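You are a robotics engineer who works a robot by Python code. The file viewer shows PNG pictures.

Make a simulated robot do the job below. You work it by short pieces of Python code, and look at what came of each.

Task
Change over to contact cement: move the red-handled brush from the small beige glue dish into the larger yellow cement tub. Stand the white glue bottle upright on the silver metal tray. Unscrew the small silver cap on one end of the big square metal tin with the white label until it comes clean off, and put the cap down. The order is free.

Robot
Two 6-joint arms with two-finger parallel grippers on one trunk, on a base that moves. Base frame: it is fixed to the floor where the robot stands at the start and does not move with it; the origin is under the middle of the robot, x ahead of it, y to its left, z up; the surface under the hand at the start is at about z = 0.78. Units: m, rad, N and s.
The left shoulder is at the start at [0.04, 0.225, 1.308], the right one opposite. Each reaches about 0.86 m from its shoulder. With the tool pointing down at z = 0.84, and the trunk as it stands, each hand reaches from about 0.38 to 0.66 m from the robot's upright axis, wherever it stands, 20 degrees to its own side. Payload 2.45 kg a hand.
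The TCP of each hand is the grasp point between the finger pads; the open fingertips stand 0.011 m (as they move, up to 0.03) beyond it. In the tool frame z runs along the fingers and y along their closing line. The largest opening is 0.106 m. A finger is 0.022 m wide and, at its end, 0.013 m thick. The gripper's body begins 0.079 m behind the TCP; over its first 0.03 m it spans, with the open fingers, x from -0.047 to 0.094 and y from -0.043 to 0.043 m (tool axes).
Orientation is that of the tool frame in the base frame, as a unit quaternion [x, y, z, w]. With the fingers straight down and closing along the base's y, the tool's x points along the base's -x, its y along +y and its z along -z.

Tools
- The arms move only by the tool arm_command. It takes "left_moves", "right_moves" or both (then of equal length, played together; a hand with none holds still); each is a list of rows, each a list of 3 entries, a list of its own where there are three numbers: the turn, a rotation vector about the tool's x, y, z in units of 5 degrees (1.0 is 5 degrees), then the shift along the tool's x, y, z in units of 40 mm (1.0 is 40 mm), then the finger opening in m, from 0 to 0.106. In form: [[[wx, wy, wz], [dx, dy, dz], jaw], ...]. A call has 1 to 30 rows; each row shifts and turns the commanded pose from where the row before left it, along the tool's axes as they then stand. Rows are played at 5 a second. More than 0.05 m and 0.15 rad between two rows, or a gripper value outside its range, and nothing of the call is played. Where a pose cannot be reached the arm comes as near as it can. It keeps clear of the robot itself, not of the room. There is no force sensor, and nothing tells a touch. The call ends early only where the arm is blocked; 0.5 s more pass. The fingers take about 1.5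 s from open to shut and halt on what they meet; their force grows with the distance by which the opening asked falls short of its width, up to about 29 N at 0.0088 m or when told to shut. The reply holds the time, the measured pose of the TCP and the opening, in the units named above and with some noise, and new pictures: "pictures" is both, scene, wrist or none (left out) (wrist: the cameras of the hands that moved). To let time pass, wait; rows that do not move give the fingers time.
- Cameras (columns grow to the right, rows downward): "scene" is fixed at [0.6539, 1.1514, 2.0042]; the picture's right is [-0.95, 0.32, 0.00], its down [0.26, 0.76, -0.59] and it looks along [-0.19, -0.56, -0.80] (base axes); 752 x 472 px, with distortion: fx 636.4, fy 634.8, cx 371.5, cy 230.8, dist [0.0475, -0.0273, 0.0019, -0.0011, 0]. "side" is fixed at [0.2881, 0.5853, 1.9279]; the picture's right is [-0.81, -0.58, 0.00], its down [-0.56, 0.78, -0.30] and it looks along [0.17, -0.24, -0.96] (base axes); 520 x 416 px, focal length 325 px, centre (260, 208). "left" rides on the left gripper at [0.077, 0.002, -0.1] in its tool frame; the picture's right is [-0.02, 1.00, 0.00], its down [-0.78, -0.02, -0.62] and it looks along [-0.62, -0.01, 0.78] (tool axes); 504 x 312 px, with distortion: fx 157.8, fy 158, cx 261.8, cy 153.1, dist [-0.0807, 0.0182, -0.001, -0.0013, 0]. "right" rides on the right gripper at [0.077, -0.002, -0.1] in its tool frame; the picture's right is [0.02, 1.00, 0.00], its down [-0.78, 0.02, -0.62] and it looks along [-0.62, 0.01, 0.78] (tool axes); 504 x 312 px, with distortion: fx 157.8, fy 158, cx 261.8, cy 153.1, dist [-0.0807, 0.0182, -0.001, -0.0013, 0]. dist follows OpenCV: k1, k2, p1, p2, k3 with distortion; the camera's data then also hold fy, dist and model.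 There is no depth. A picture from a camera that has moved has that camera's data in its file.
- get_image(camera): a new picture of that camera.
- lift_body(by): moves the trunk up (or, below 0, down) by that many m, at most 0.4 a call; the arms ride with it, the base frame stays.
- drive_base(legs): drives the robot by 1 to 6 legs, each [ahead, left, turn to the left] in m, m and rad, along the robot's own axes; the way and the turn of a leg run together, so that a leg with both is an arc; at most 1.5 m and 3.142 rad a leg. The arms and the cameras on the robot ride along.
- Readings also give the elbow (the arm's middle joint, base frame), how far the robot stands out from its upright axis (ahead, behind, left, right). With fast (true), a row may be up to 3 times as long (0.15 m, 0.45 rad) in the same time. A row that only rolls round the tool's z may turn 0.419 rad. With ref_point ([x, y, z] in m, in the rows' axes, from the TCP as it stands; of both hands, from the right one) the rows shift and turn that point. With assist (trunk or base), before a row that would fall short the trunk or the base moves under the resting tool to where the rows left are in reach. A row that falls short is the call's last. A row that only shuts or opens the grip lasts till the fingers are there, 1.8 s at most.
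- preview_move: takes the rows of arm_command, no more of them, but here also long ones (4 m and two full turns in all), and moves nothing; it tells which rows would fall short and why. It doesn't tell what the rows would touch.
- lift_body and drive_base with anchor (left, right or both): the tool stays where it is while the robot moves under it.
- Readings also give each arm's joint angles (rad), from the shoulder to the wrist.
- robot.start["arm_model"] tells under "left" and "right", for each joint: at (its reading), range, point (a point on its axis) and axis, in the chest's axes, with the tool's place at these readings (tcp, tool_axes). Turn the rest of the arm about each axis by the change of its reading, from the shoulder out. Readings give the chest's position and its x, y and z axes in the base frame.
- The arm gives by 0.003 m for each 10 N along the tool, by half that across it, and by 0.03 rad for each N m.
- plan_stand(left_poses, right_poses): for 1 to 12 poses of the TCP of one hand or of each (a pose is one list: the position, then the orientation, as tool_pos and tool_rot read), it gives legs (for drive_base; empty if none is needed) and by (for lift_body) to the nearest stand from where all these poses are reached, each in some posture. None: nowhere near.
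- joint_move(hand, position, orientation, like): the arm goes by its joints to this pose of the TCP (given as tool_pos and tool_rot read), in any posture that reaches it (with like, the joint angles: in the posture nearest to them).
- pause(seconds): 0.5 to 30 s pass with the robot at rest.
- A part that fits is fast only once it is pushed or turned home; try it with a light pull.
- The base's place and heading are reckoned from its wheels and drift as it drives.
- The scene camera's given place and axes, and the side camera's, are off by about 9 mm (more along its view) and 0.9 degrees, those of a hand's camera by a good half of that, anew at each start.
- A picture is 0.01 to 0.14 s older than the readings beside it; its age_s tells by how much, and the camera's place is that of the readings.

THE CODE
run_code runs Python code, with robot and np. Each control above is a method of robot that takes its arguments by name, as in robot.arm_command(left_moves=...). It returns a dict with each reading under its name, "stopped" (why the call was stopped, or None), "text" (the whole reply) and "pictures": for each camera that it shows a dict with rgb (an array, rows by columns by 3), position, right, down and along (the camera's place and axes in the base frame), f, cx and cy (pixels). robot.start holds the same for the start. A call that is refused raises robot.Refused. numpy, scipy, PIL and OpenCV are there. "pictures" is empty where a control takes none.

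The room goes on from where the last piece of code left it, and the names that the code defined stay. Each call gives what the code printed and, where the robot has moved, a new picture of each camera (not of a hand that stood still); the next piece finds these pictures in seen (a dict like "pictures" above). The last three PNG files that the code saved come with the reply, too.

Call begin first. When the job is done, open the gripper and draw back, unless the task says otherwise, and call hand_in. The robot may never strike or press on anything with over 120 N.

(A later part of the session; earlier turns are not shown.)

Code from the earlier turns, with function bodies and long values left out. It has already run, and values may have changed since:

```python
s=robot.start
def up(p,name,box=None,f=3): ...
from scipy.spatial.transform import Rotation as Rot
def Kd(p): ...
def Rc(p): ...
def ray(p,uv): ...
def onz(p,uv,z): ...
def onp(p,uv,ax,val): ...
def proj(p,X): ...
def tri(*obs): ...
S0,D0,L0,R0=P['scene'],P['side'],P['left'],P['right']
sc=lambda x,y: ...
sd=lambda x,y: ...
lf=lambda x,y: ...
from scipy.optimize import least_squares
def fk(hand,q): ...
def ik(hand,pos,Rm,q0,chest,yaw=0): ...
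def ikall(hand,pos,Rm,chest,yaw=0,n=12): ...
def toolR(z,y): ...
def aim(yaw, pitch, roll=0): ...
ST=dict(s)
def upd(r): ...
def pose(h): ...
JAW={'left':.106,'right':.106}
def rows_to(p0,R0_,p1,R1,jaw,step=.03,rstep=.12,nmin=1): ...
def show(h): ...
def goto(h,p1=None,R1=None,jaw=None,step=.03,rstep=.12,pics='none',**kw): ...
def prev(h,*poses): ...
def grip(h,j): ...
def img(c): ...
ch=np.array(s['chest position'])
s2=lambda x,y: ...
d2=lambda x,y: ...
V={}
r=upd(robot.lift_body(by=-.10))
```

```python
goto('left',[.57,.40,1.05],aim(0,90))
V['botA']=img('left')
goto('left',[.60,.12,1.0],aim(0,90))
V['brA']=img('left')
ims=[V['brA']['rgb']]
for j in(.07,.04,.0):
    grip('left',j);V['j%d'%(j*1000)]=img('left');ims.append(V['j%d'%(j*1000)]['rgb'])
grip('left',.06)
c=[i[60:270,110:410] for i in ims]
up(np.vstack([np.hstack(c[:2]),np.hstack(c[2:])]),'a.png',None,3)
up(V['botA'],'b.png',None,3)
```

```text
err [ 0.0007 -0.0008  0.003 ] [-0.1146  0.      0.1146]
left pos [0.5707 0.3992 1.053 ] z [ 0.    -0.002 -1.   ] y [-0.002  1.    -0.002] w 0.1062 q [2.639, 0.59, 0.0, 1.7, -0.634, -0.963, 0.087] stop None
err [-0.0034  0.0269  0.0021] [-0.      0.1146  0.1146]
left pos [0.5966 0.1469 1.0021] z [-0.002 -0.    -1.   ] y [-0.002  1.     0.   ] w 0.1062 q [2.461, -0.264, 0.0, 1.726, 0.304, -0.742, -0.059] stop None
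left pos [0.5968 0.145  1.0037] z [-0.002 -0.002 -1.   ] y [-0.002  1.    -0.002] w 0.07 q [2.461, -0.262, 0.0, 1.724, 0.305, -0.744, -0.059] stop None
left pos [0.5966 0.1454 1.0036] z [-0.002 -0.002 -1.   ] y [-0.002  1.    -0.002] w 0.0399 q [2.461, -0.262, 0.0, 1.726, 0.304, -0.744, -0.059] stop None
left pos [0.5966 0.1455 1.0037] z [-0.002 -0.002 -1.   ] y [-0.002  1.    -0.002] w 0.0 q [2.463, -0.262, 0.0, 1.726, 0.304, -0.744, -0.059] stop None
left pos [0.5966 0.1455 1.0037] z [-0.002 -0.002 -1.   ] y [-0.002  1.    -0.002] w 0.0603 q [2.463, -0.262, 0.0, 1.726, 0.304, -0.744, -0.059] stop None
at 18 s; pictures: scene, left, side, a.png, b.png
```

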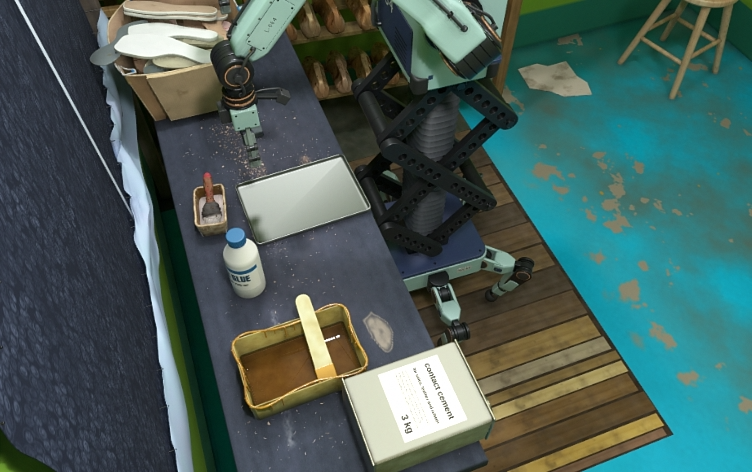

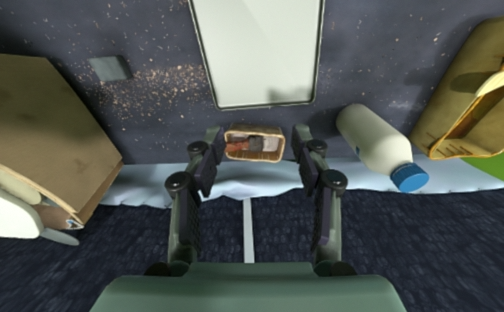

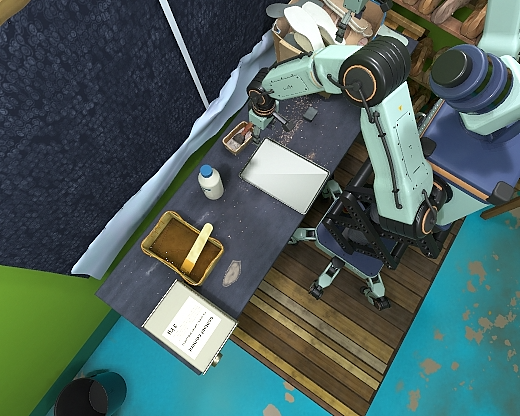

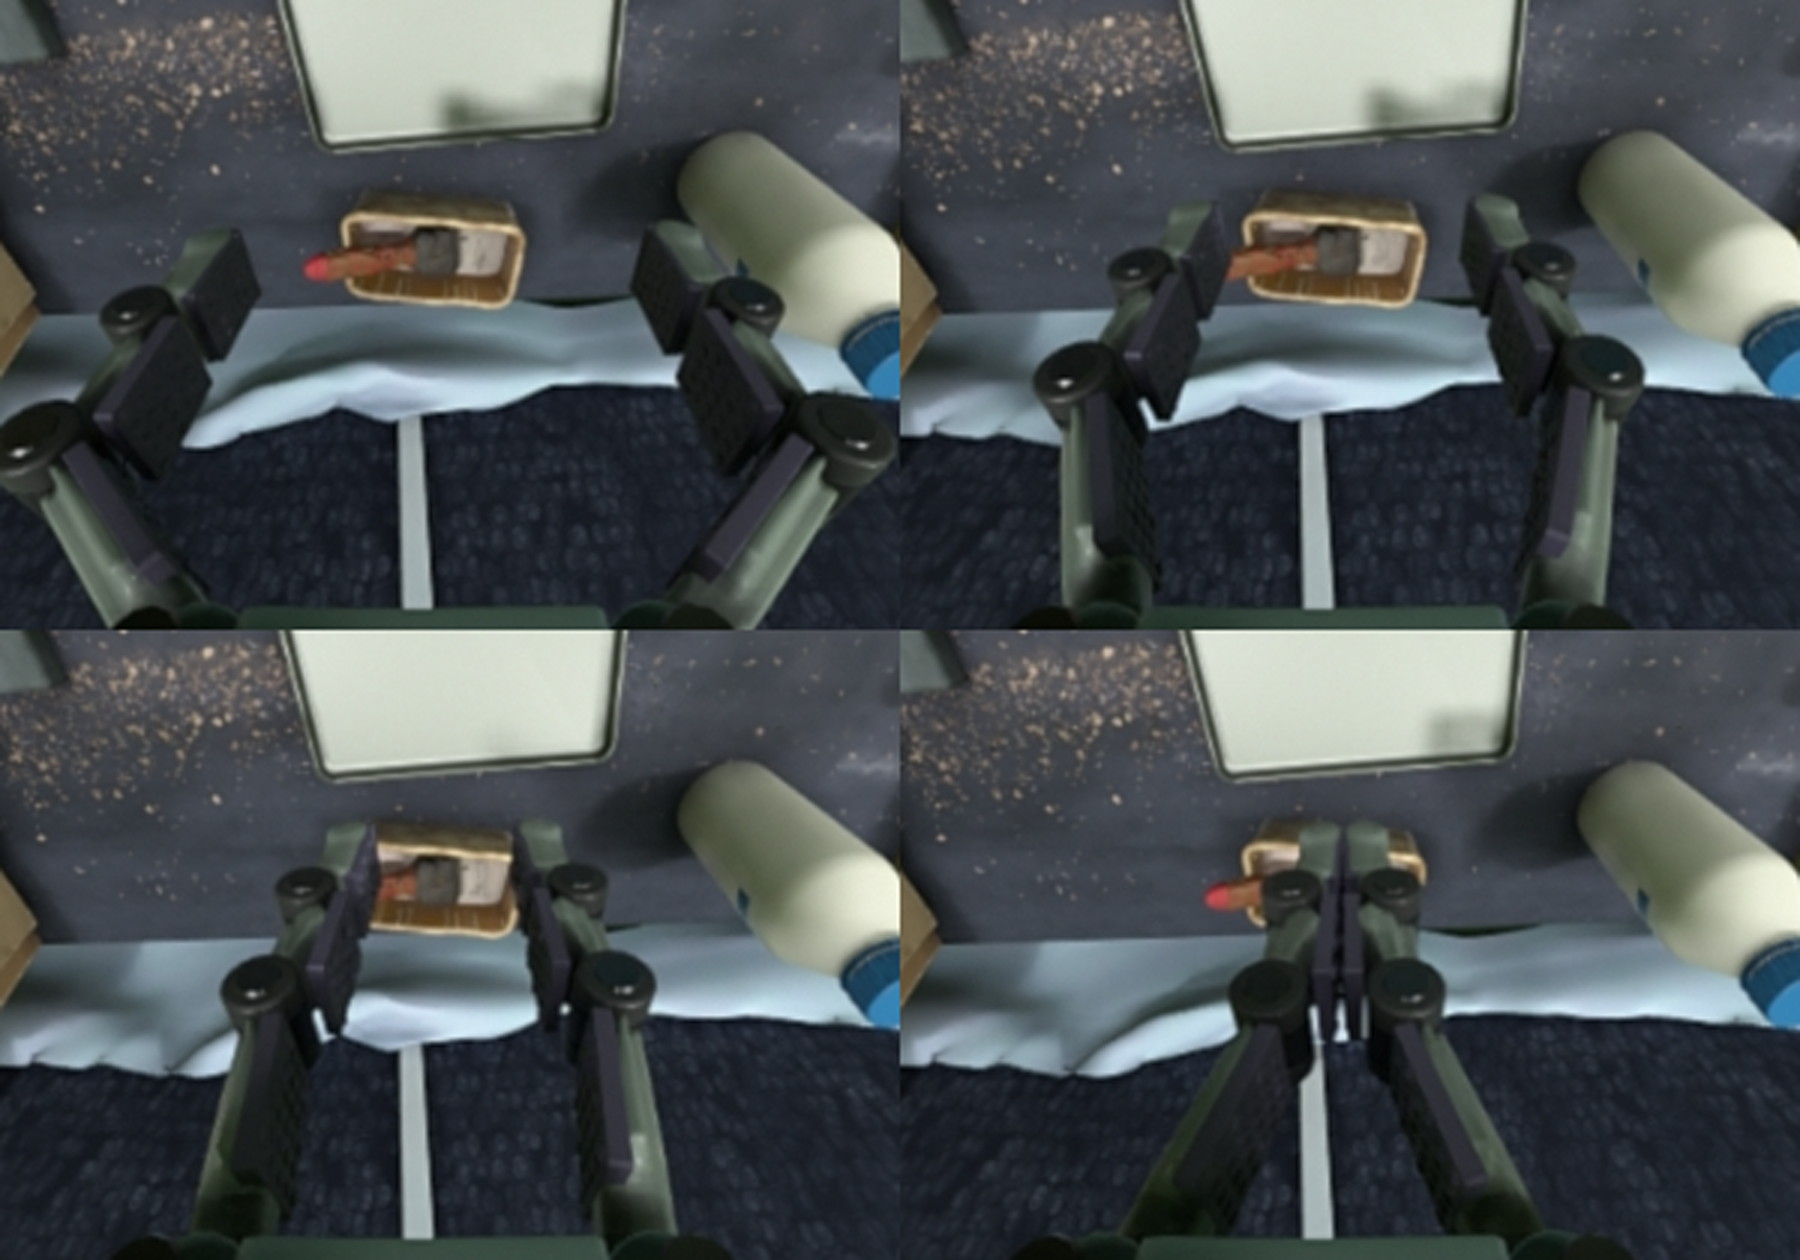

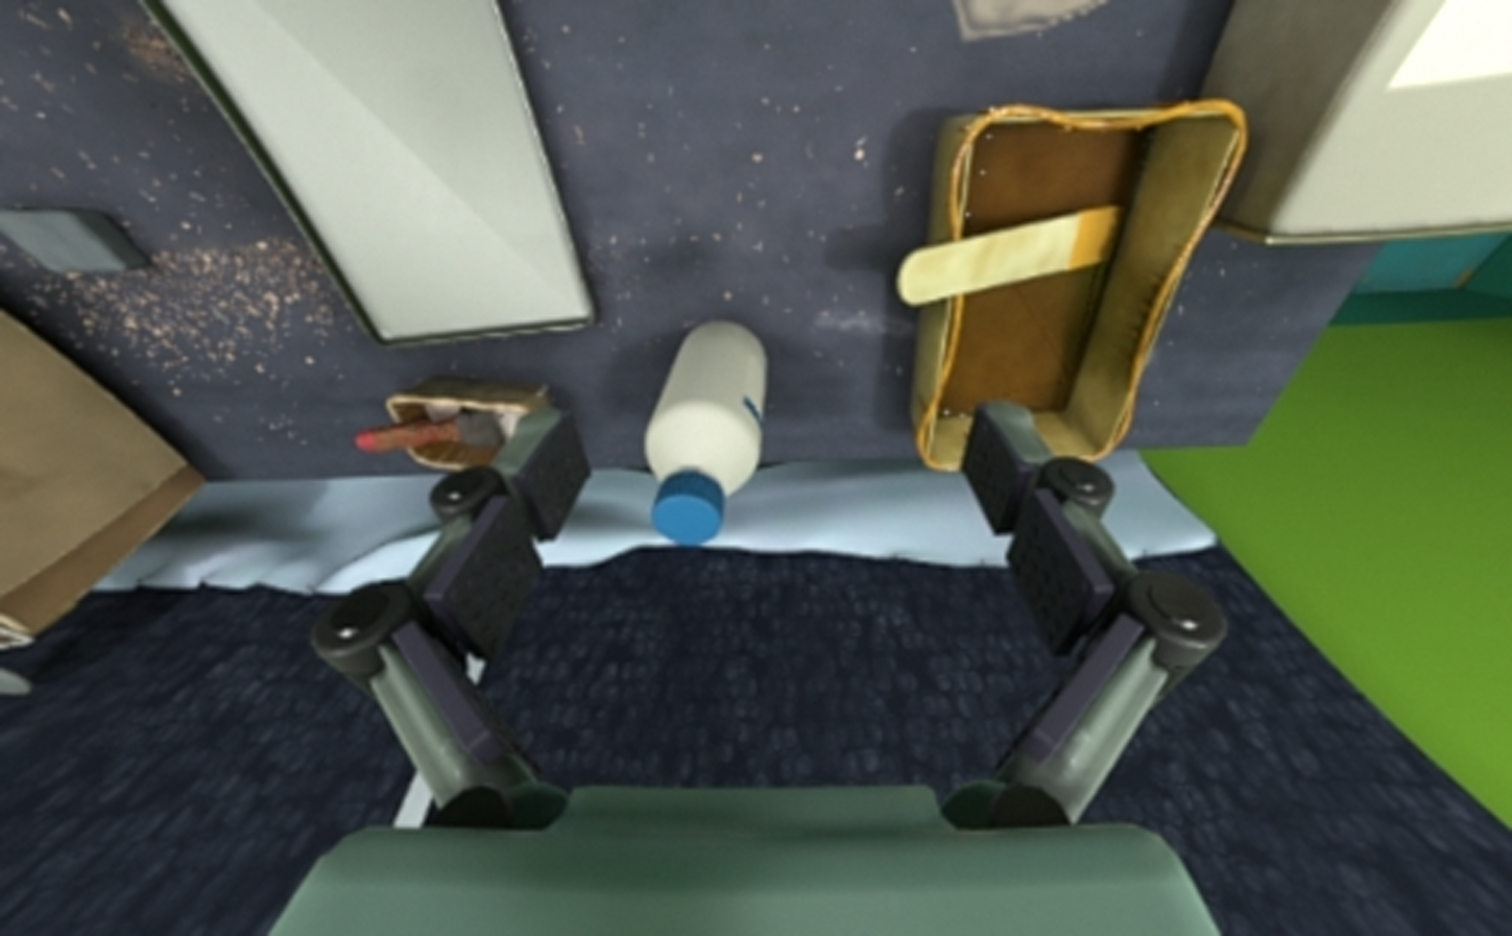

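```python
m=lambda x,y:(110+(x%900+.5)/3-.5,60+(y%630+.5)/3-.5)
print('tip',tri((V['brA'],m(312,268)),(V['botA'],lf(362,441)),(V['tubA'],lf(85,411))))
print('ferrule start',tri((V['brA'],m(416,251)),(V['botA'],lf(458,430)),(V['tubA'],lf(220,402))))
print('bottle cap',tri((V['botA'],lf(687,517)),(V['tubA'],lf(313,482)),(V['L1'],(213.5,157)))) 
print('tray c1',tri((V['brA'],m(326,150)),(V['botA'],lf(384,343)),(V['tubA'],lf(125,304))))
print('tray c2',tri((V['brA'],m(607,128)),(V['botA'],lf(592,322)),(V['tubA'],lf(345,280))))
def tooly(p,uv,h='left',x=.011,ps=None):
    P_,R=ps or pose(h);o,v=ray(p,uv);o=R.T@(o-P_);v=R.T@v
    return o+v*(x-o[0])/v[0]
for k,qs in (('brA',[(240,232),(652,230),(192,300),(700,296),(180,316),(105,412)]),('j40',[(375,826),(520,823),(360,875),(535,872),(325,968),(552,962)]),('j0',[(1341,826),(1338,875),(1336,968)])):
    print(k,[tooly(V[k],m(*q)) for q in qs])
print(r['text'][:50])
prev('left',([.70,.145,.97],aim(0,90,90)),([.70,.06,.93],aim(0,90,90)),([.70,.06,.85],aim(0,90,90)))
prev('left',([.70,.145,.97],aim(0,90,-90)),([.70,.06,.93],aim(0,90,-90)),([.70,.06,.85],aim(0,90,-90)))
print(aim(0,90,90))
```

```text
tip (array([0.7015, 0.049 , 0.8579]), [0.001, 0.0009, 0.0004])
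ferrule start (array([0.7098, 0.1147, 0.8314]), [0.0006, 0.0006, 0.0008])
bottle cap (array([0.6715, 0.3445, 0.9772]), [0.0014, 0.0007, 0.002])
tray c1 (array([0.6464, 0.0543, 0.7935]), [0.0023, 0.0016, 0.0009])
tray c2 (array([0.6328, 0.2445, 0.7998]), [0.0015, 0.001, 0.0007])
brA [array([ 0.011 , -0.0575,  0.0045]), array([0.011 , 0.0506, 0.0015]), array([ 0.011 , -0.0584, -0.0231]), array([ 0.011 ,  0.0525, -0.0249]), array([ 0.011 , -0.0588, -0.0283]), array([ 0.011 , -0.0613, -0.053 ])]
j40 [array([ 0.011 , -0.0228,  0.0222]), array([0.011 , 0.019 , 0.0222]), array([ 0.011 , -0.0231, -0.0029]), array([ 0.011,  0.02 , -0.003]), array([ 0.011 , -0.0249, -0.0349]), array([ 0.011 ,  0.0193, -0.0342])]
j0 [array([ 0.011 , -0.0036,  0.0212]), array([ 0.011 , -0.0037, -0.0037]), array([ 0.011 , -0.0031, -0.0354])]
time_s: 6.3
left_tool_pos: [0.5054, 0.4683, 1.0754
every row is in reach
every row is in reach
[[-0.  1.  0.]
 [ 1.  0.  0.]
 [-0.  0. -1.]]
at 18 s; pictures: scene, side
```

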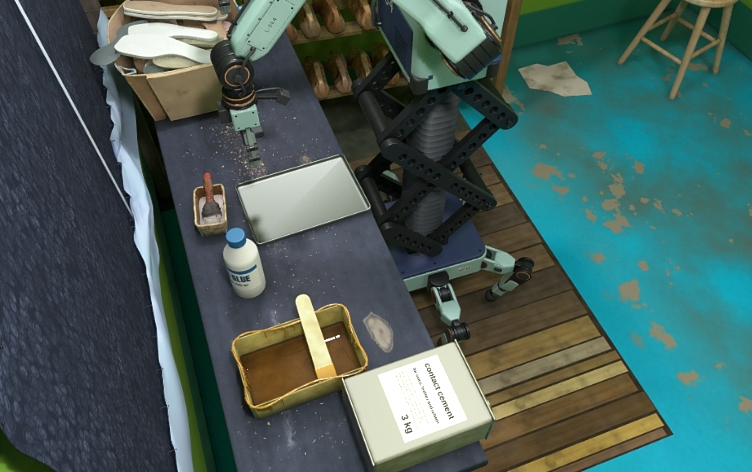

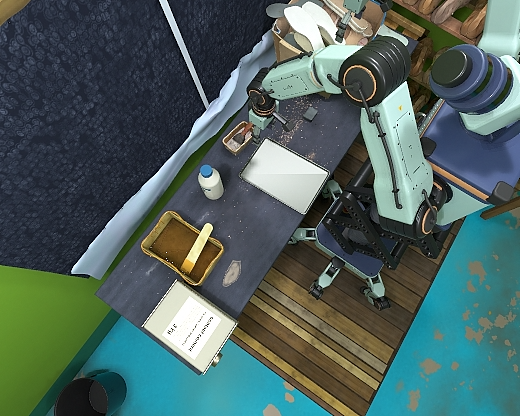

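```python
def goto(h,p1=None,R1=None,jaw=None,step=.03,rstep=.12,pics='none',quiet=False,**kw):
    p0,R0_=pose(h)
    if p1 is None:p1=p0
    if R1 is None:R1=R0_
    if jaw is not None:JAW[h]=jaw
    rows=rows_to(p0,R0_,p1,R1,JAW[h],step,rstep)
    for i in range(0,len(rows),30):
        r=upd(robot.arm_command(**{h+'_moves':rows[i:i+30]},pictures=pics,**kw))
        ex=[l for l in r['text'].split('\n') if l.split(':')[0] not in r]
        if ex or r['stopped']: print('NOTE',ex,r['stopped'])
        if r['stopped']: break
    p,R=pose(h)
    if not quiet: print('err',p-np.array(p1),np.degrees(Rot.from_matrix(R@R1.T).as_rotvec()));show(h)
    return r
def snap(name,h='left',wait=.5):
    if wait: upd(robot.pause(seconds=wait))
    r=robot.get_image(camera=h);p=r['pictures'][h]
    if h+'_tool_pos' in r: upd(r)
    p['tp'],p['tR']=pose(h);V[name]=p;return p
goto('left',[.69,.14,.98],aim(0,90,90))
snap('brB')
goto('left',[.70,.065,.92],aim(0,90,90))
snap('brC')
print(robot.get_image(camera='left').keys())
up(V['brB'],'a.png',None,3);up(V['brC'],'b.png',None,3)
```

```text
err [ 0.0004 -0.0002 -0.0024] [-0.      0.1621 -0.4862]
left pos [0.6904 0.1398 0.9776] z [-0.0028  0.     -1.    ] y [ 1.     -0.0085 -0.0028] w 0.0603 q [2.168, -0.187, 0.0, 1.241, 0.134, -0.925, -1.504] stop None
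err [-0.001  -0.0013  0.0009] [ 0.     -0.1621  0.1621]
left pos [0.699  0.0637 0.9209] z [ 0.0028  0.     -1.    ] y [1.     0.0028 0.0028] w 0.0603 q [1.99, -0.325, 0.0, 1.058, 0.164, -0.916, -1.37] stop None
dict_keys(['stopped', 'text', 'taken', 'pictures'])
at 24 s; pictures: scene, left, side, a.png, b.png
```

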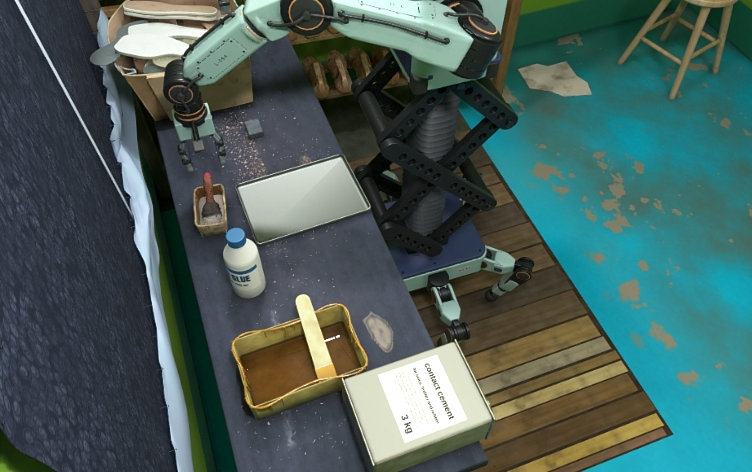

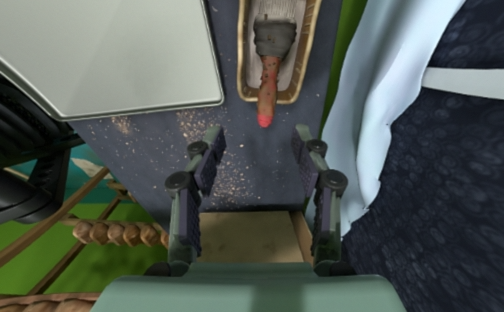

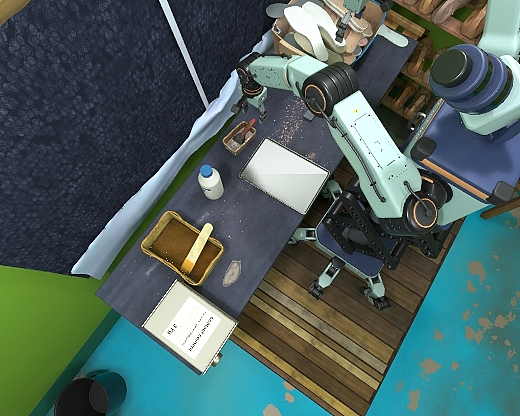

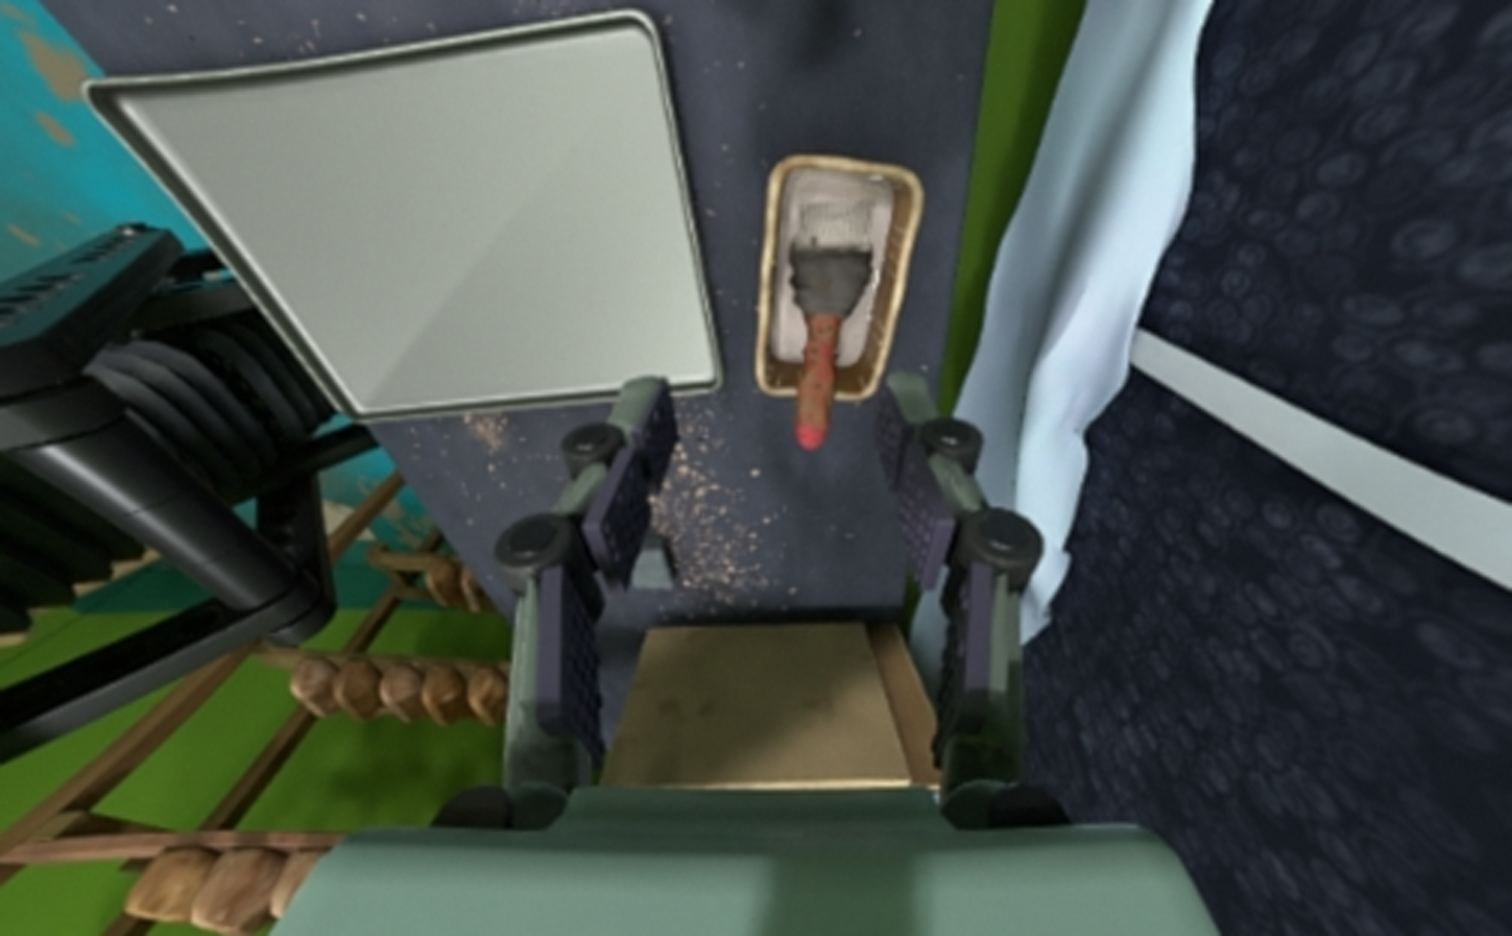

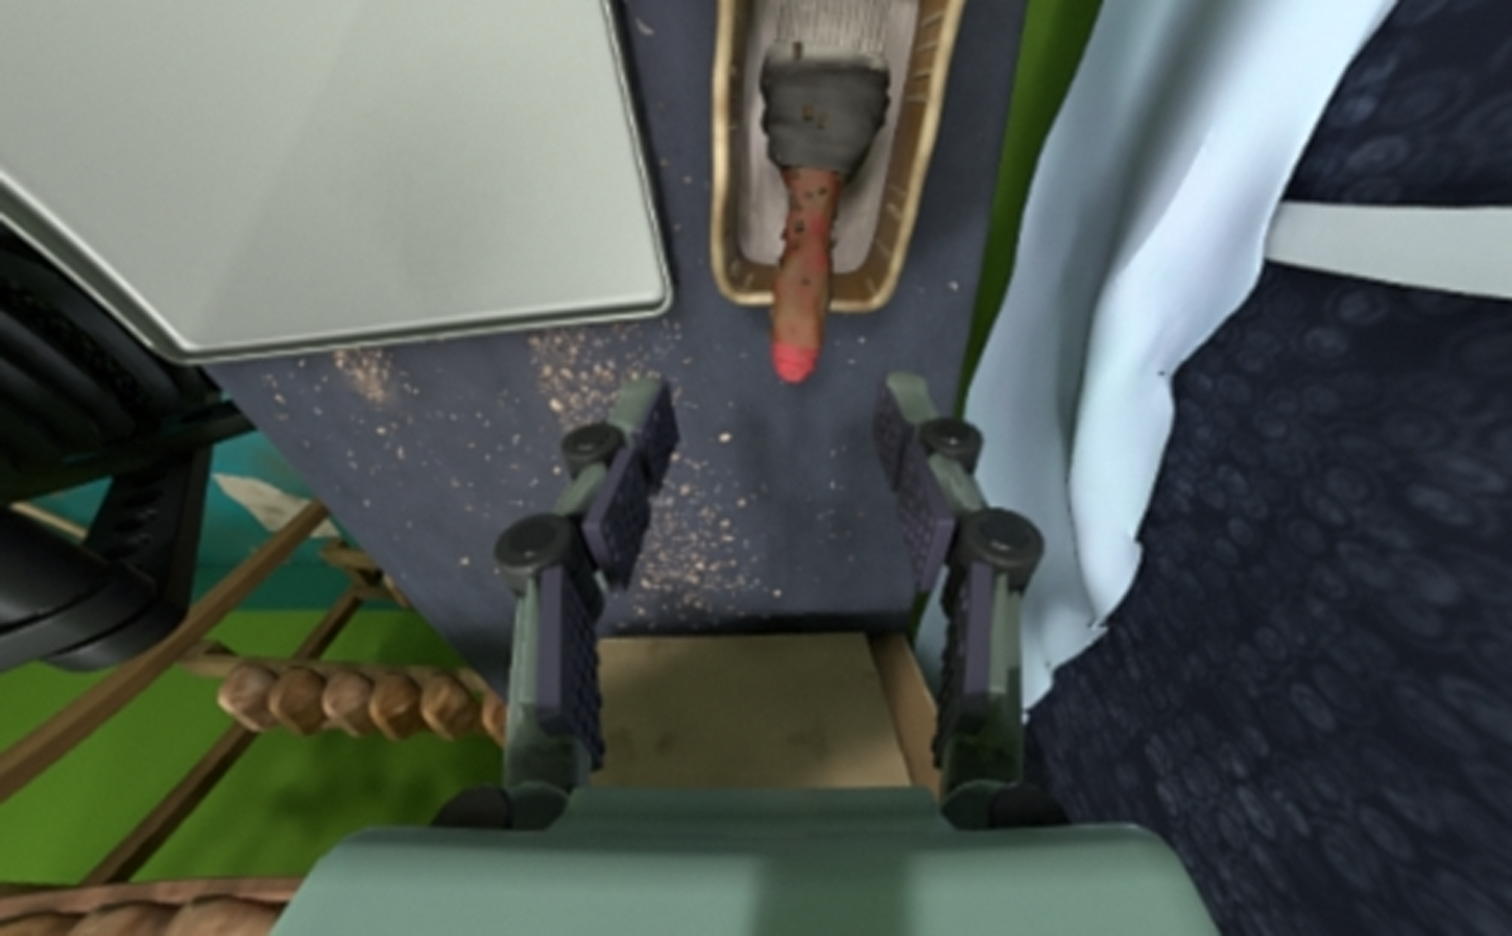

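```python
V['S0']=S0;V['D0']=D0;V['L0']=L0
OB={
'btip':dict(brA=m(317,268),botA=lf(366,440),tubA=lf(90,411),brB=lf(811,436),brC=lf(794,362),S0=sc(172,135),D0=sd(653,123)),
'ferr':dict(brA=m(416,251),botA=lf(458,430),tubA=lf(220,402),brB=lf(823,314),brC=lf(812,168),S0=sc(181,217),D0=sd(613,177)),
'c1':dict(brA=m(326,150),botA=lf(384,343),tubA=lf(125,304),brB=lf(717,385),brC=lf(667,308),S0=sc(260,168),D0=sd(706,192)),
'c2':dict(brA=m(607,128),botA=lf(592,322),tubA=lf(345,280),brB=lf(647,15),S0=sc(327,343),D0=sd(599,341),L0=lf(604,415)),
'c3':dict(brB=lf(87,88),S0=sc(662,234),D0=sd(857,496),L0=lf(511,143)),
'c4':dict(brB=lf(358,420),brC=lf(188,360),S0=sc(577,73),D0=sd(960,330),L0=lf(316,177)),
'spA':dict(botA=lf(859,154),tubA=lf(588,70),L0=lf(770,320),S0=sc(505,451)),
'spB':dict(botA=lf(757,157),tubA=lf(475,79),L0=lf(707,323)),
'spC':dict(brB=lf(755,472),brC=lf(725,437)),
'd1':dict(brA=m(346,213),brB=lf(762,388),brC=lf(722,298),S0=sc(220,163),D0=sd(663,160),botA=lf(390,402),tubA=lf(122,370)),
'd2':dict(brA=m(350,296),brB=lf(874,396),brC=lf(878,306),S0=sc(135,177),D0=sd(614,127)),
'd3':dict(brA=m(520,230),brB=lf(780,160),S0=sc(228,277),D0=sd(580,250)),
'd4':dict(brA=m(512,303),brB=lf(918,180),S0=sc(140,288),D0=sd(532,205)),
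'bcap':dict(botA=lf(687,517),tubA=lf(313,482),S0=sc(256,313),D0=sd(463,319),L0=lf(663,549)),
'stick':dict(botA=lf(897,279),tubA=lf(576,197),S0=sc(456,492),D0=sd(480,533),L0=lf(783,412)),
't1':dict(S0=sc(580,745),D0=sd(347,759),L0=lf(1000,388),botA=lf(1268,238),tubA=lf(1026,127)),
't2':dict(S0=sc(916,631),D0=sd(591,932),L0=lf(1060,92)),
't3':dict(S0=sc(1035,868),D0=sd(456,1138),L0=lf(1305,86)),
't4':dict(S0=sc(671,1005),D0=sd(210,946),L0=lf(1166,383),tubA=lf(1410,117)),
'lab1':dict(S0=sc(684,733),D0=sd(398,824),L0=lf(1032,324),botA=lf(1389,88)),
'lab2':dict(S0=sc(862,676),D0=sd(524,917),L0=lf(1072,168)),
'lab3':dict(S0=sc(951,870),D0=sd(416,1078),L0=lf(1244,166)),
'lab4':dict(S0=sc(765,938),D0=sd(288,976),L0=lf(1181,320)),
'tabc':dict(D0=sd(20,820),botA=lf(1248,442),tubA=lf(1136,416)),
'tub1':dict(S0=sc(250,635),D0=sd(318,487),L0=lf(820,507),botA=lf(925,465),tubA=lf(712,432)),
'tub2':dict(S0=sc(580,524),D0=sd(533,625),L0=lf(820,320),botA=lf(985,113)),
'tub3':dict(S0=sc(652,705),D0=sd(432,781),L0=lf(980,320),botA=lf(1238,106)),
'tub4':dict(S0=sc(310,835),D0=sd(208,630),L0=lf(950,503),tubA=lf(928,425),botA=lf(1110,452)),
}
def corr(p,c):
    q=dict(p);R=Rc(p);q['position']=np.array(p['position'])+R@c[:3]
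    R=R@Rot.from_rotvec(c[3:]).as_matrix();q['right'],q['down'],q['along']=R.T;return q
grp=lambda n:1 if n[0]=='S' else 2 if n[0]=='D' else 0
def ba(OB,extra=None):
    names=list(OB);X0=np.array([tri(*[(V[v],uv) for v,uv in OB[n].items()])[0] for n in names])
    views=sorted({v for n in names for v in OB[n]})
    def f(x):
        C=x[:18].reshape(3,6);X=x[18:18+3*len(names)].reshape(-1,3);D=x[18+3*len(names):].reshape(-1,3);res=[]
        for vi,v in enumerate(views):
            p=corr(V[v],C[grp(v)]);p['position']=p['position']+D[vi]
            ii=[i for i,n in enumerate(names) if v in OB[n]]
            res.append(((proj(p,X[ii])-np.array([OB[names[i]][v] for i in ii]))/.7).ravel())
            res.append(D[vi]/(.004 if v=='L0' else .001))
        res.append(C[0]/[.004,.004,.004,.008,.008,.008]);res.append((C[1:]/[.008,.008,.012,.013,.013,.013]).ravel())
        return np.concatenate(res)
    r=least_squares(f,np.r_[np.zeros(18),X0.ravel(),np.zeros(3*len(views))],loss='soft_l1',x_scale=.01)
    return r.x[:18].reshape(3,6),dict(zip(names,r.x[18:18+3*len(names)].reshape(-1,3))),np.sqrt(np.mean(r.fun**2))
C,X,e=ba(OB);print(C,e)
for k,v in X.items():print(k,v)
ps=(np.array([0.5966,0.1455,1.0037]),aim(0,90))
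for k,qs in (('brA',[(240,232),(652,230),(192,300),(700,296)]),('j40',[(375,826),(520,823),(360,875),(535,872)]),('j0',[(1341,826),(1338,875),(1336,968)])):
    print(k,[tooly(corr(V[k],C[0]),m(*q),ps=ps) for q in qs])
```

```text
[[ 0.003   0.0039  0.0012  0.0094  0.0017 -0.0022]
 [ 0.0011 -0.0003  0.0037  0.0035 -0.0041  0.0043]
 [ 0.0009  0.0029  0.0047  0.0009 -0.0047  0.0018]] 2.2165772910762356
btip [0.7053 0.0551 0.8568]
ferr [0.7131 0.1179 0.8309]
c1 [0.6462 0.0575 0.7955]
c2 [0.6337 0.2481 0.7998]
c3 [0.3523 0.2305 0.7961]
c4 [0.3661 0.0357 0.7938]
spA [0.5253 0.4506 0.7913]
spB [0.526  0.3829 0.7879]
spC [ 0.6644 -0.0301  0.7838]
d1 [0.6783 0.0744 0.8347]
d2 [0.7418 0.07   0.8376]
d3 [0.6922 0.191  0.8327]
d4 [0.7552 0.1831 0.8363]
bcap [0.6747 0.3466 0.976 ]
stick [0.5797 0.4647 0.8831]
t1 [0.5537 0.6691 0.8887]
t2 [0.3241 0.6613 0.8816]
t3 [0.3197 0.8292 0.8875]
t4 [0.5495 0.8357 0.8907]
lab1 [0.4902 0.6834 0.8902]
lab2 [0.3703 0.6817 0.887 ]
lab3 [0.3669 0.8146 0.8873]
lab4 [0.486  0.8178 0.8914]
tabc [0.7753 0.8808 0.7787]
tub1 [0.7331 0.5099 0.8564]
tub2 [0.5011 0.5044 0.8618]
tub3 [0.4966 0.6452 0.8572]
tub4 [0.724  0.6594 0.8616]
brA [array([ 0.011 , -0.0516, -0.0015]), array([ 0.011 ,  0.0516, -0.0035]), array([ 0.011 , -0.0522, -0.0282]), array([ 0.011 ,  0.0533, -0.0291])]
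j40 [array([ 0.011 , -0.0188,  0.016 ]), array([0.011 , 0.0213, 0.0165]), array([ 0.011 , -0.0189, -0.0084]), array([ 0.011 ,  0.0223, -0.0082])]
j0 [array([ 0.011 , -0.0004,  0.0152]), array([ 0.011 , -0.0004, -0.009 ]), array([ 0.011 ,  0.0003, -0.0396])]
at 24 s; pictures: none, as the robot has not moved
```

```python
for n in OB:
    print(n,{v:tuple(np.round(proj(corr(V[v],C[grp(v)]),X[n])[0]-uv,1).tolist()) for v,uv in OB[n].items()})
up(V['tubA'],'a.png',(130,120,390,230),7)
S1=img('scene');V['S1']=S1
up(S1,'b.png',(150,80,270,250),7)
```

```text
btip {'brA': (0.1, 0.0), 'botA': (-0.0, 1.1), 'tubA': (1.2, 0.3), 'brB': (-0.6, 0.1), 'brC': (-0.5, 0.5), 'S0': (0.1, 0.2), 'D0': (0.3, -0.2)}
ferr {'brA': (0.0, 1.0), 'botA': (-0.1, 0.6), 'tubA': (0.7, 0.0), 'brB': (-0.2, -0.2), 'brC': (-0.0, 0.6), 'S0': (0.8, -0.3), 'D0': (-0.9, 0.9)}
c1 {'brA': (-0.3, -1.4), 'botA': (-1.1, 0.4), 'tubA': (-1.3, -0.4), 'brB': (0.6, -0.6), 'brC': (0.9, -1.0), 'S0': (-0.0, 0.5), 'D0': (-0.6, -0.6)}
c2 {'brA': (0.3, -0.8), 'botA': (0.0, 0.3), 'tubA': (0.5, -0.2), 'brB': (-0.4, 0.5), 'S0': (-0.8, -1.3), 'D0': (-0.7, 0.3), 'L0': (0.5, 1.3)}
c3 {'brB': (0.2, 0.0), 'S0': (0.1, -0.2), 'D0': (0.3, 0.3), 'L0': (0.4, 1.9)}
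c4 {'brB': (-0.0, -0.3), 'brC': (0.1, 0.4), 'S0': (-0.4, 0.1), 'D0': (-0.1, -0.5), 'L0': (0.8, 0.7)}
spA {'botA': (-0.3, 0.6), 'tubA': (-0.6, -0.1), 'L0': (-0.0, 1.9), 'S0': (9.5, 23.1)}
spB {'botA': (-0.3, 0.3), 'tubA': (0.3, -0.1), 'L0': (0.1, 1.1)}
spC {'brB': (-0.0, -0.2), 'brC': (0.1, 0.1)}
d1 {'brA': (0.0, 0.6), 'brB': (0.1, 0.2), 'brC': (0.6, -0.8), 'S0': (-1.3, -0.1), 'D0': (0.7, 1.1), 'botA': (-0.7, -0.6), 'tubA': (-0.0, -1.9)}
d2 {'brA': (1.1, -1.2), 'brB': (-1.3, -0.1), 'brC': (1.6, 0.2), 'S0': (-0.0, -0.4), 'D0': (0.2, -0.5)}
d3 {'brA': (0.7, -0.5), 'brB': (-0.3, 0.2), 'S0': (-0.3, 0.1), 'D0': (0.1, -0.4)}
d4 {'brA': (-1.9, 0.0), 'brB': (-0.2, -0.3), 'S0': (0.6, -0.0), 'D0': (-0.2, -0.0)}
bcap {'botA': (-0.7, 0.8), 'tubA': (0.4, -0.1), 'S0': (0.3, 0.8), 'D0': (0.6, 0.5), 'L0': (-0.1, 1.5)}
stick {'botA': (-0.1, 0.2), 'tubA': (0.2, 0.2), 'S0': (-0.7, -0.1), 'D0': (1.3, 0.6), 'L0': (0.3, 0.9)}
t1 {'S0': (-0.6, 0.0), 'D0': (0.3, -0.1), 'L0': (-0.4, 1.2), 'botA': (-0.5, 0.3), 'tubA': (0.9, -0.3)}
t2 {'S0': (-0.3, 0.0), 'D0': (-0.3, -0.1), 'L0': (0.0, 1.6)}
t3 {'S0': (0.1, 0.0), 'D0': (-0.4, -0.5), 'L0': (-0.5, 1.9)}
t4 {'S0': (0.1, -0.1), 'D0': (-0.4, 0.1), 'L0': (-0.0, 1.7), 'tubA': (0.4, -0.6)}
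lab1 {'S0': (-0.3, 0.2), 'D0': (0.2, -0.2), 'L0': (0.2, 1.6), 'botA': (-0.7, 0.4)}
lab2 {'S0': (-0.2, 0.0), 'D0': (0.1, 0.0), 'L0': (0.0, 1.7)}
lab3 {'S0': (0.3, 0.1), 'D0': (0.1, -0.4), 'L0': (-0.2, 2.0)}
lab4 {'S0': (0.1, -0.1), 'D0': (0.0, 0.7), 'L0': (-0.6, 1.8)}
tabc {'D0': (0.3, 0.4), 'botA': (-0.3, 0.3), 'tubA': (0.2, 0.1)}
tub1 {'S0': (-0.1, -0.4), 'D0': (-0.4, -0.8), 'L0': (1.3, 0.7), 'botA': (-0.4, -0.8), 'tubA': (0.5, 0.0)}
tub2 {'S0': (1.0, -0.3), 'D0': (0.2, 2.2), 'L0': (1.8, 3.0), 'botA': (-1.3, 0.8)}
tub3 {'S0': (0.8, 0.0), 'D0': (-0.0, -0.3), 'L0': (-1.2, 0.4), 'botA': (-0.1, 1.5)}
tub4 {'S0': (-0.1, -0.2), 'D0': (-0.6, -0.2), 'L0': (-0.9, 0.4), 'tubA': (1.0, -1.0), 'botA': (-0.4, 1.0)}
at 24 s; pictures: a.png, b.png
```

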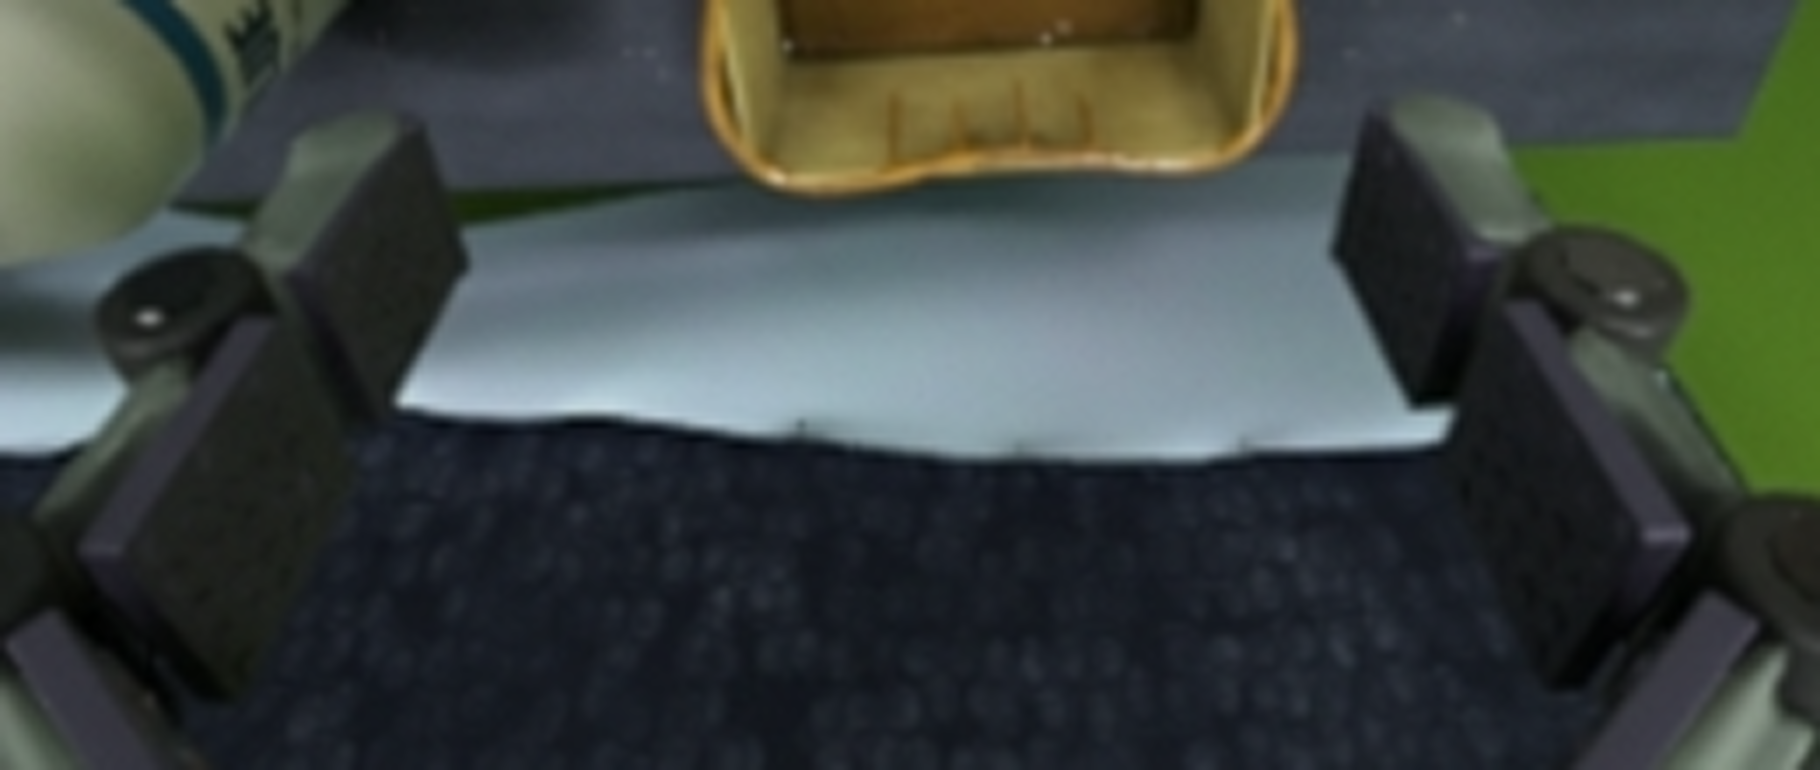

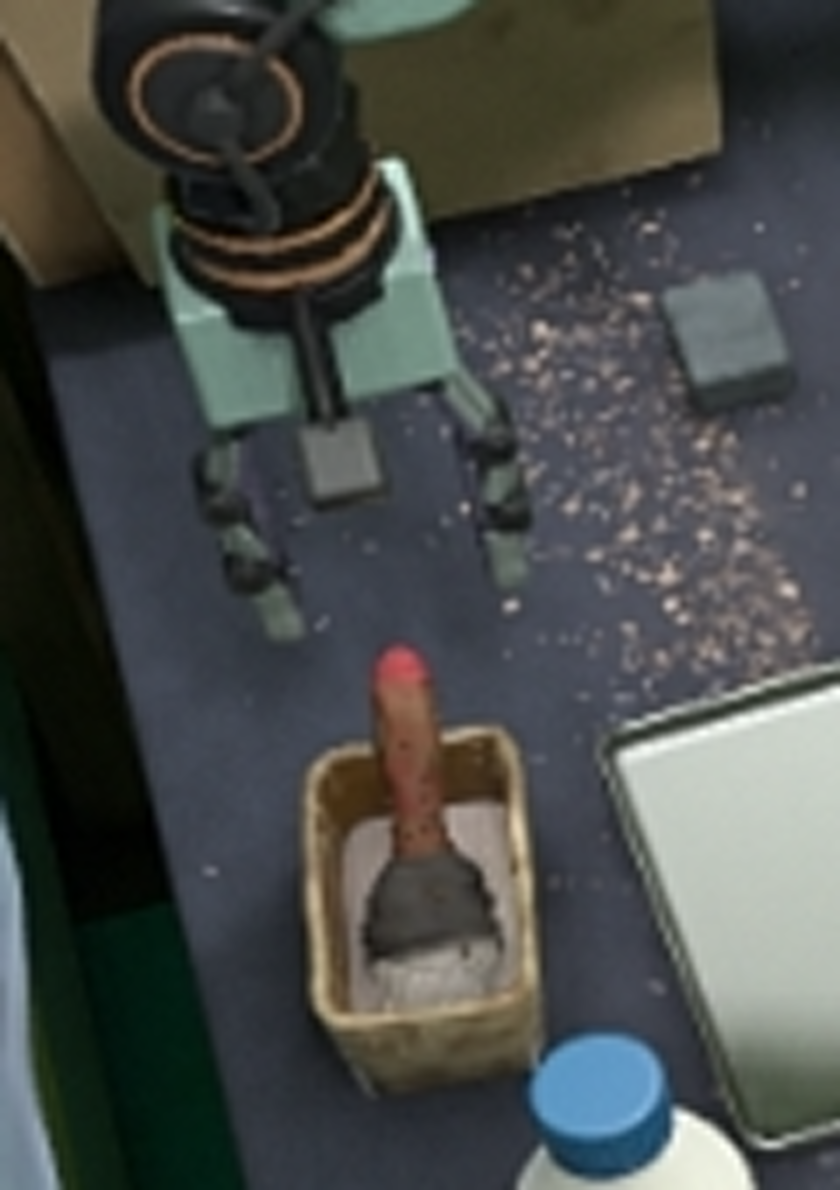

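```python
del OB['spA']['S0']
z7=lambda x,y:(130+(x+.5)/7-.5,120+(y+.5)/7-.5)
PAD=[((1,-1,0),z7(420,125)),((-1,-1,0),z7(468,265)),((1,-1,1),z7(305,280)),((-1,-1,1),z7(385,420)),
     ((1,1,0),z7(1367,112)),((-1,1,0),z7(1333,255)),((1,1,1),z7(1470,258)),((-1,1,1),z7(1412,403))]
# nominal camera in tool frame
Pn,Rn=np.array(s['left_tool_pos']),Rot.from_quat(s['left_tool_rot']).as_matrix()
acc=[]
for k in('brB','brC'):
    p=V[k];acc.append((p['tR'].T@(p['position']-p['tp']),p['tR'].T@Rc(p)))
print(acc)
CT=dict(L0);CT['position']=np.array([.077,.002,-.1]);Rm=Rot.from_matrix([a[1] for a in acc]+[Rn.T@Rc(L0)]).mean().as_matrix();CT['right'],CT['down'],CT['along']=Rm.T
def ba(OB,zt=.011):
    names=list(OB);X0=np.array([tri(*[(V[v],uv) for v,uv in OB[n].items()])[0] for n in names])
    views=sorted({v for n in names for v in OB[n]})
    def f(x):
        hw,L,z0=x[-3:];x=x[:-3]
        C=x[:18].reshape(3,6);X=x[18:18+3*len(names)].reshape(-1,3);D=x[18+3*len(names):].reshape(-1,6);res=[]
        for vi,v in enumerate(views):
            p=corr(corr(V[v],C[grp(v)]),D[vi])
            ii=[i for i,n in enumerate(names) if v in OB[n]]
            res.append(((proj(p,X[ii])-np.array([OB[names[i]][v] for i in ii]))/.6).ravel())
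            res.append(D[vi]/np.repeat([.001,.002],3)/(5 if v=='L0' else 1))
        res.append(C[0]/[.004,.004,.004,.008,.008,.008]);res.append((C[1:]/[.008,.008,.012,.013,.013,.013]).ravel())
        res.append(((proj(corr(CT,C[0]),[(a*hw,b*.0531,z0-c*L) for (a,b,c),_ in PAD])-[u for _,u in PAD])/.5).ravel())
        res.append([(hw-.011)/.002,(z0-zt)/.01])
        return np.concatenate(res)
    r=least_squares(f,np.r_[np.zeros(18),X0.ravel(),np.zeros(6*len(views)),.011,.025,.011],loss='soft_l1',x_scale=.01)
    print('pad',r.x[-3:],r.fun[-18:])
    return r.x[:18].reshape(3,6),dict(zip(names,r.x[18:18+3*len(names)].reshape(-1,3))),np.sqrt(np.mean(r.fun**2))
C,X,e=ba(OB);print(C,e)
for k,v in X.items():print(k,v)
z7b=lambda x,y:(150+(x+.5)/7-.5,80+(y+.5)/7-.5)
P_,R_=pose('left')
for zt in(.01,.02,.03):
    print(zt,(proj(corr(S1,C[1]),[P_+R_@[.011,a*.035,zt] for a in(1,-1)])-[150,80]+.5)*7-.5)
```

```text
[(array([ 0.0763,  0.002 , -0.1012]), array([[-0.019 , -0.782 , -0.623 ],
       [ 0.9998, -0.0159, -0.0105],
       [-0.0017, -0.623 ,  0.7822]])), (array([ 0.0774,  0.0017, -0.1004]), array([[-0.0212, -0.7842, -0.6202],
       [ 0.9998, -0.017 , -0.0126],
       [-0.0006, -0.6203,  0.7843]]))]
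pad [0.0099 0.0262 0.0029] [-0.7789  0.154  -0.9639 -0.5645  3.5408 -0.8906 -0.089   0.7755  1.9109 -0.5462  1.0375 -1.4739 -1.441   0.4853 -0.451   1.5746 -0.564  -0.8133]
[[ 0.0022  0.0029  0.0017  0.0115  0.0043 -0.0012]
 [ 0.0016 -0.0022  0.009   0.0019 -0.0045  0.0021]
 [ 0.001   0.0034  0.0081  0.0008 -0.0048  0.0014]] 0.8477696416819971
btip [0.7051 0.055  0.8541]
ferr [0.7129 0.1182 0.8285]
c1 [0.646  0.0576 0.793 ]
c2 [0.6331 0.2488 0.7981]
c3 [0.3526 0.2308 0.7946]
c4 [0.3664 0.0362 0.7917]
spA [0.5243 0.4515 0.7868]
spB [0.5253 0.3835 0.7871]
spC [ 0.664  -0.0313  0.7796]
d1 [0.678  0.0744 0.8318]
d2 [0.7417 0.0701 0.835 ]
d3 [0.6918 0.1916 0.8309]
d4 [0.7549 0.1835 0.8343]
bcap [0.6743 0.3468 0.9743]
stick [0.5789 0.4649 0.8826]
t1 [0.5528 0.6685 0.8892]
t2 [0.3242 0.6605 0.8827]
t3 [0.3197 0.8276 0.8891]
t4 [0.5484 0.8344 0.8918]
lab1 [0.4896 0.6826 0.8909]
lab2 [0.3702 0.6809 0.888 ]
lab3 [0.3667 0.8132 0.8887]
lab4 [0.4852 0.8165 0.8926]
tabc [0.773  0.8797 0.7799]
tub1 [0.7319 0.5102 0.8559]
tub2 [0.5004 0.5046 0.8621]
tub3 [0.4959 0.6447 0.8579]
tub4 [0.7225 0.6591 0.8618]
0.01 [[285.9269 614.5475]
 [499.4649 564.442 ]]
0.02 [[292.9433 635.0334]
 [505.2447 584.9963]]
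0.03 [[299.8802 655.294 ]
 [510.9595 605.3267]]
at 24 s; pictures: none, as the robot has not moved
```

```python
CL=C[0].copy()
def cam(n): return corr(V[n],C[grp(n)])
def fine(h,p,R,n=2,tol=.001):
    for i in range(n):
        acc=[]
        for k in range(2):
            upd(robot.pause(seconds=.5));acc.append(pose(h))
        pm=np.mean([a[0] for a in acc],0);Rm=Rot.from_matrix([a[1] for a in acc]).mean()
        ST[h+'_tool_pos']=pm;ST[h+'_tool_rot']=Rm.as_quat()
        if np.linalg.norm(pm-p)<tol and (Rm.inv()*Rot.from_matrix(R)).magnitude()<.008: break
        goto(h,p,R,quiet=True)
    show(h)
Rg=aim(0,90,97)
goto('left',[.7062,.064,.88],Rg,jaw=.04,step=.015)
fine('left',np.array([.7062,.064,.88]),Rg)
snap('brD');up(V['brD'],'a.png',(160,0,360,200),5)
V['S2']=img('scene');up(V['S2'],'b.png',(150,110,270,250),7)
V['D2']=img('side');up(V['D2'],'c.png',(200,80,300,170),9)
print(proj(cam('brD'),[X['btip'],X['ferr']]))
```

```text
err [ 0.0001  0.0003 -0.0016] [-0.0759  0.0858  0.0292]
left pos [0.7063 0.0643 0.8784] z [-0.0015 -0.0013 -1.    ] y [ 0.9926 -0.1214 -0.0013] w 0.04 q [1.866, -0.305, 0.0, 0.951, 0.115, -0.904, -1.47] stop None
left pos [0.7046 0.0645 0.8808] z [-0.0053  0.006  -1.    ] y [ 0.9929 -0.1185 -0.006 ] w 0.04 q [1.864, -0.309, 0.0, 0.948, 0.105, -0.911, -1.459] stop None
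[[261.1868 138.5742]
 [259.9174  60.0248]]
at 29 s; pictures: scene, left, side, a.png, b.png, c.png
```

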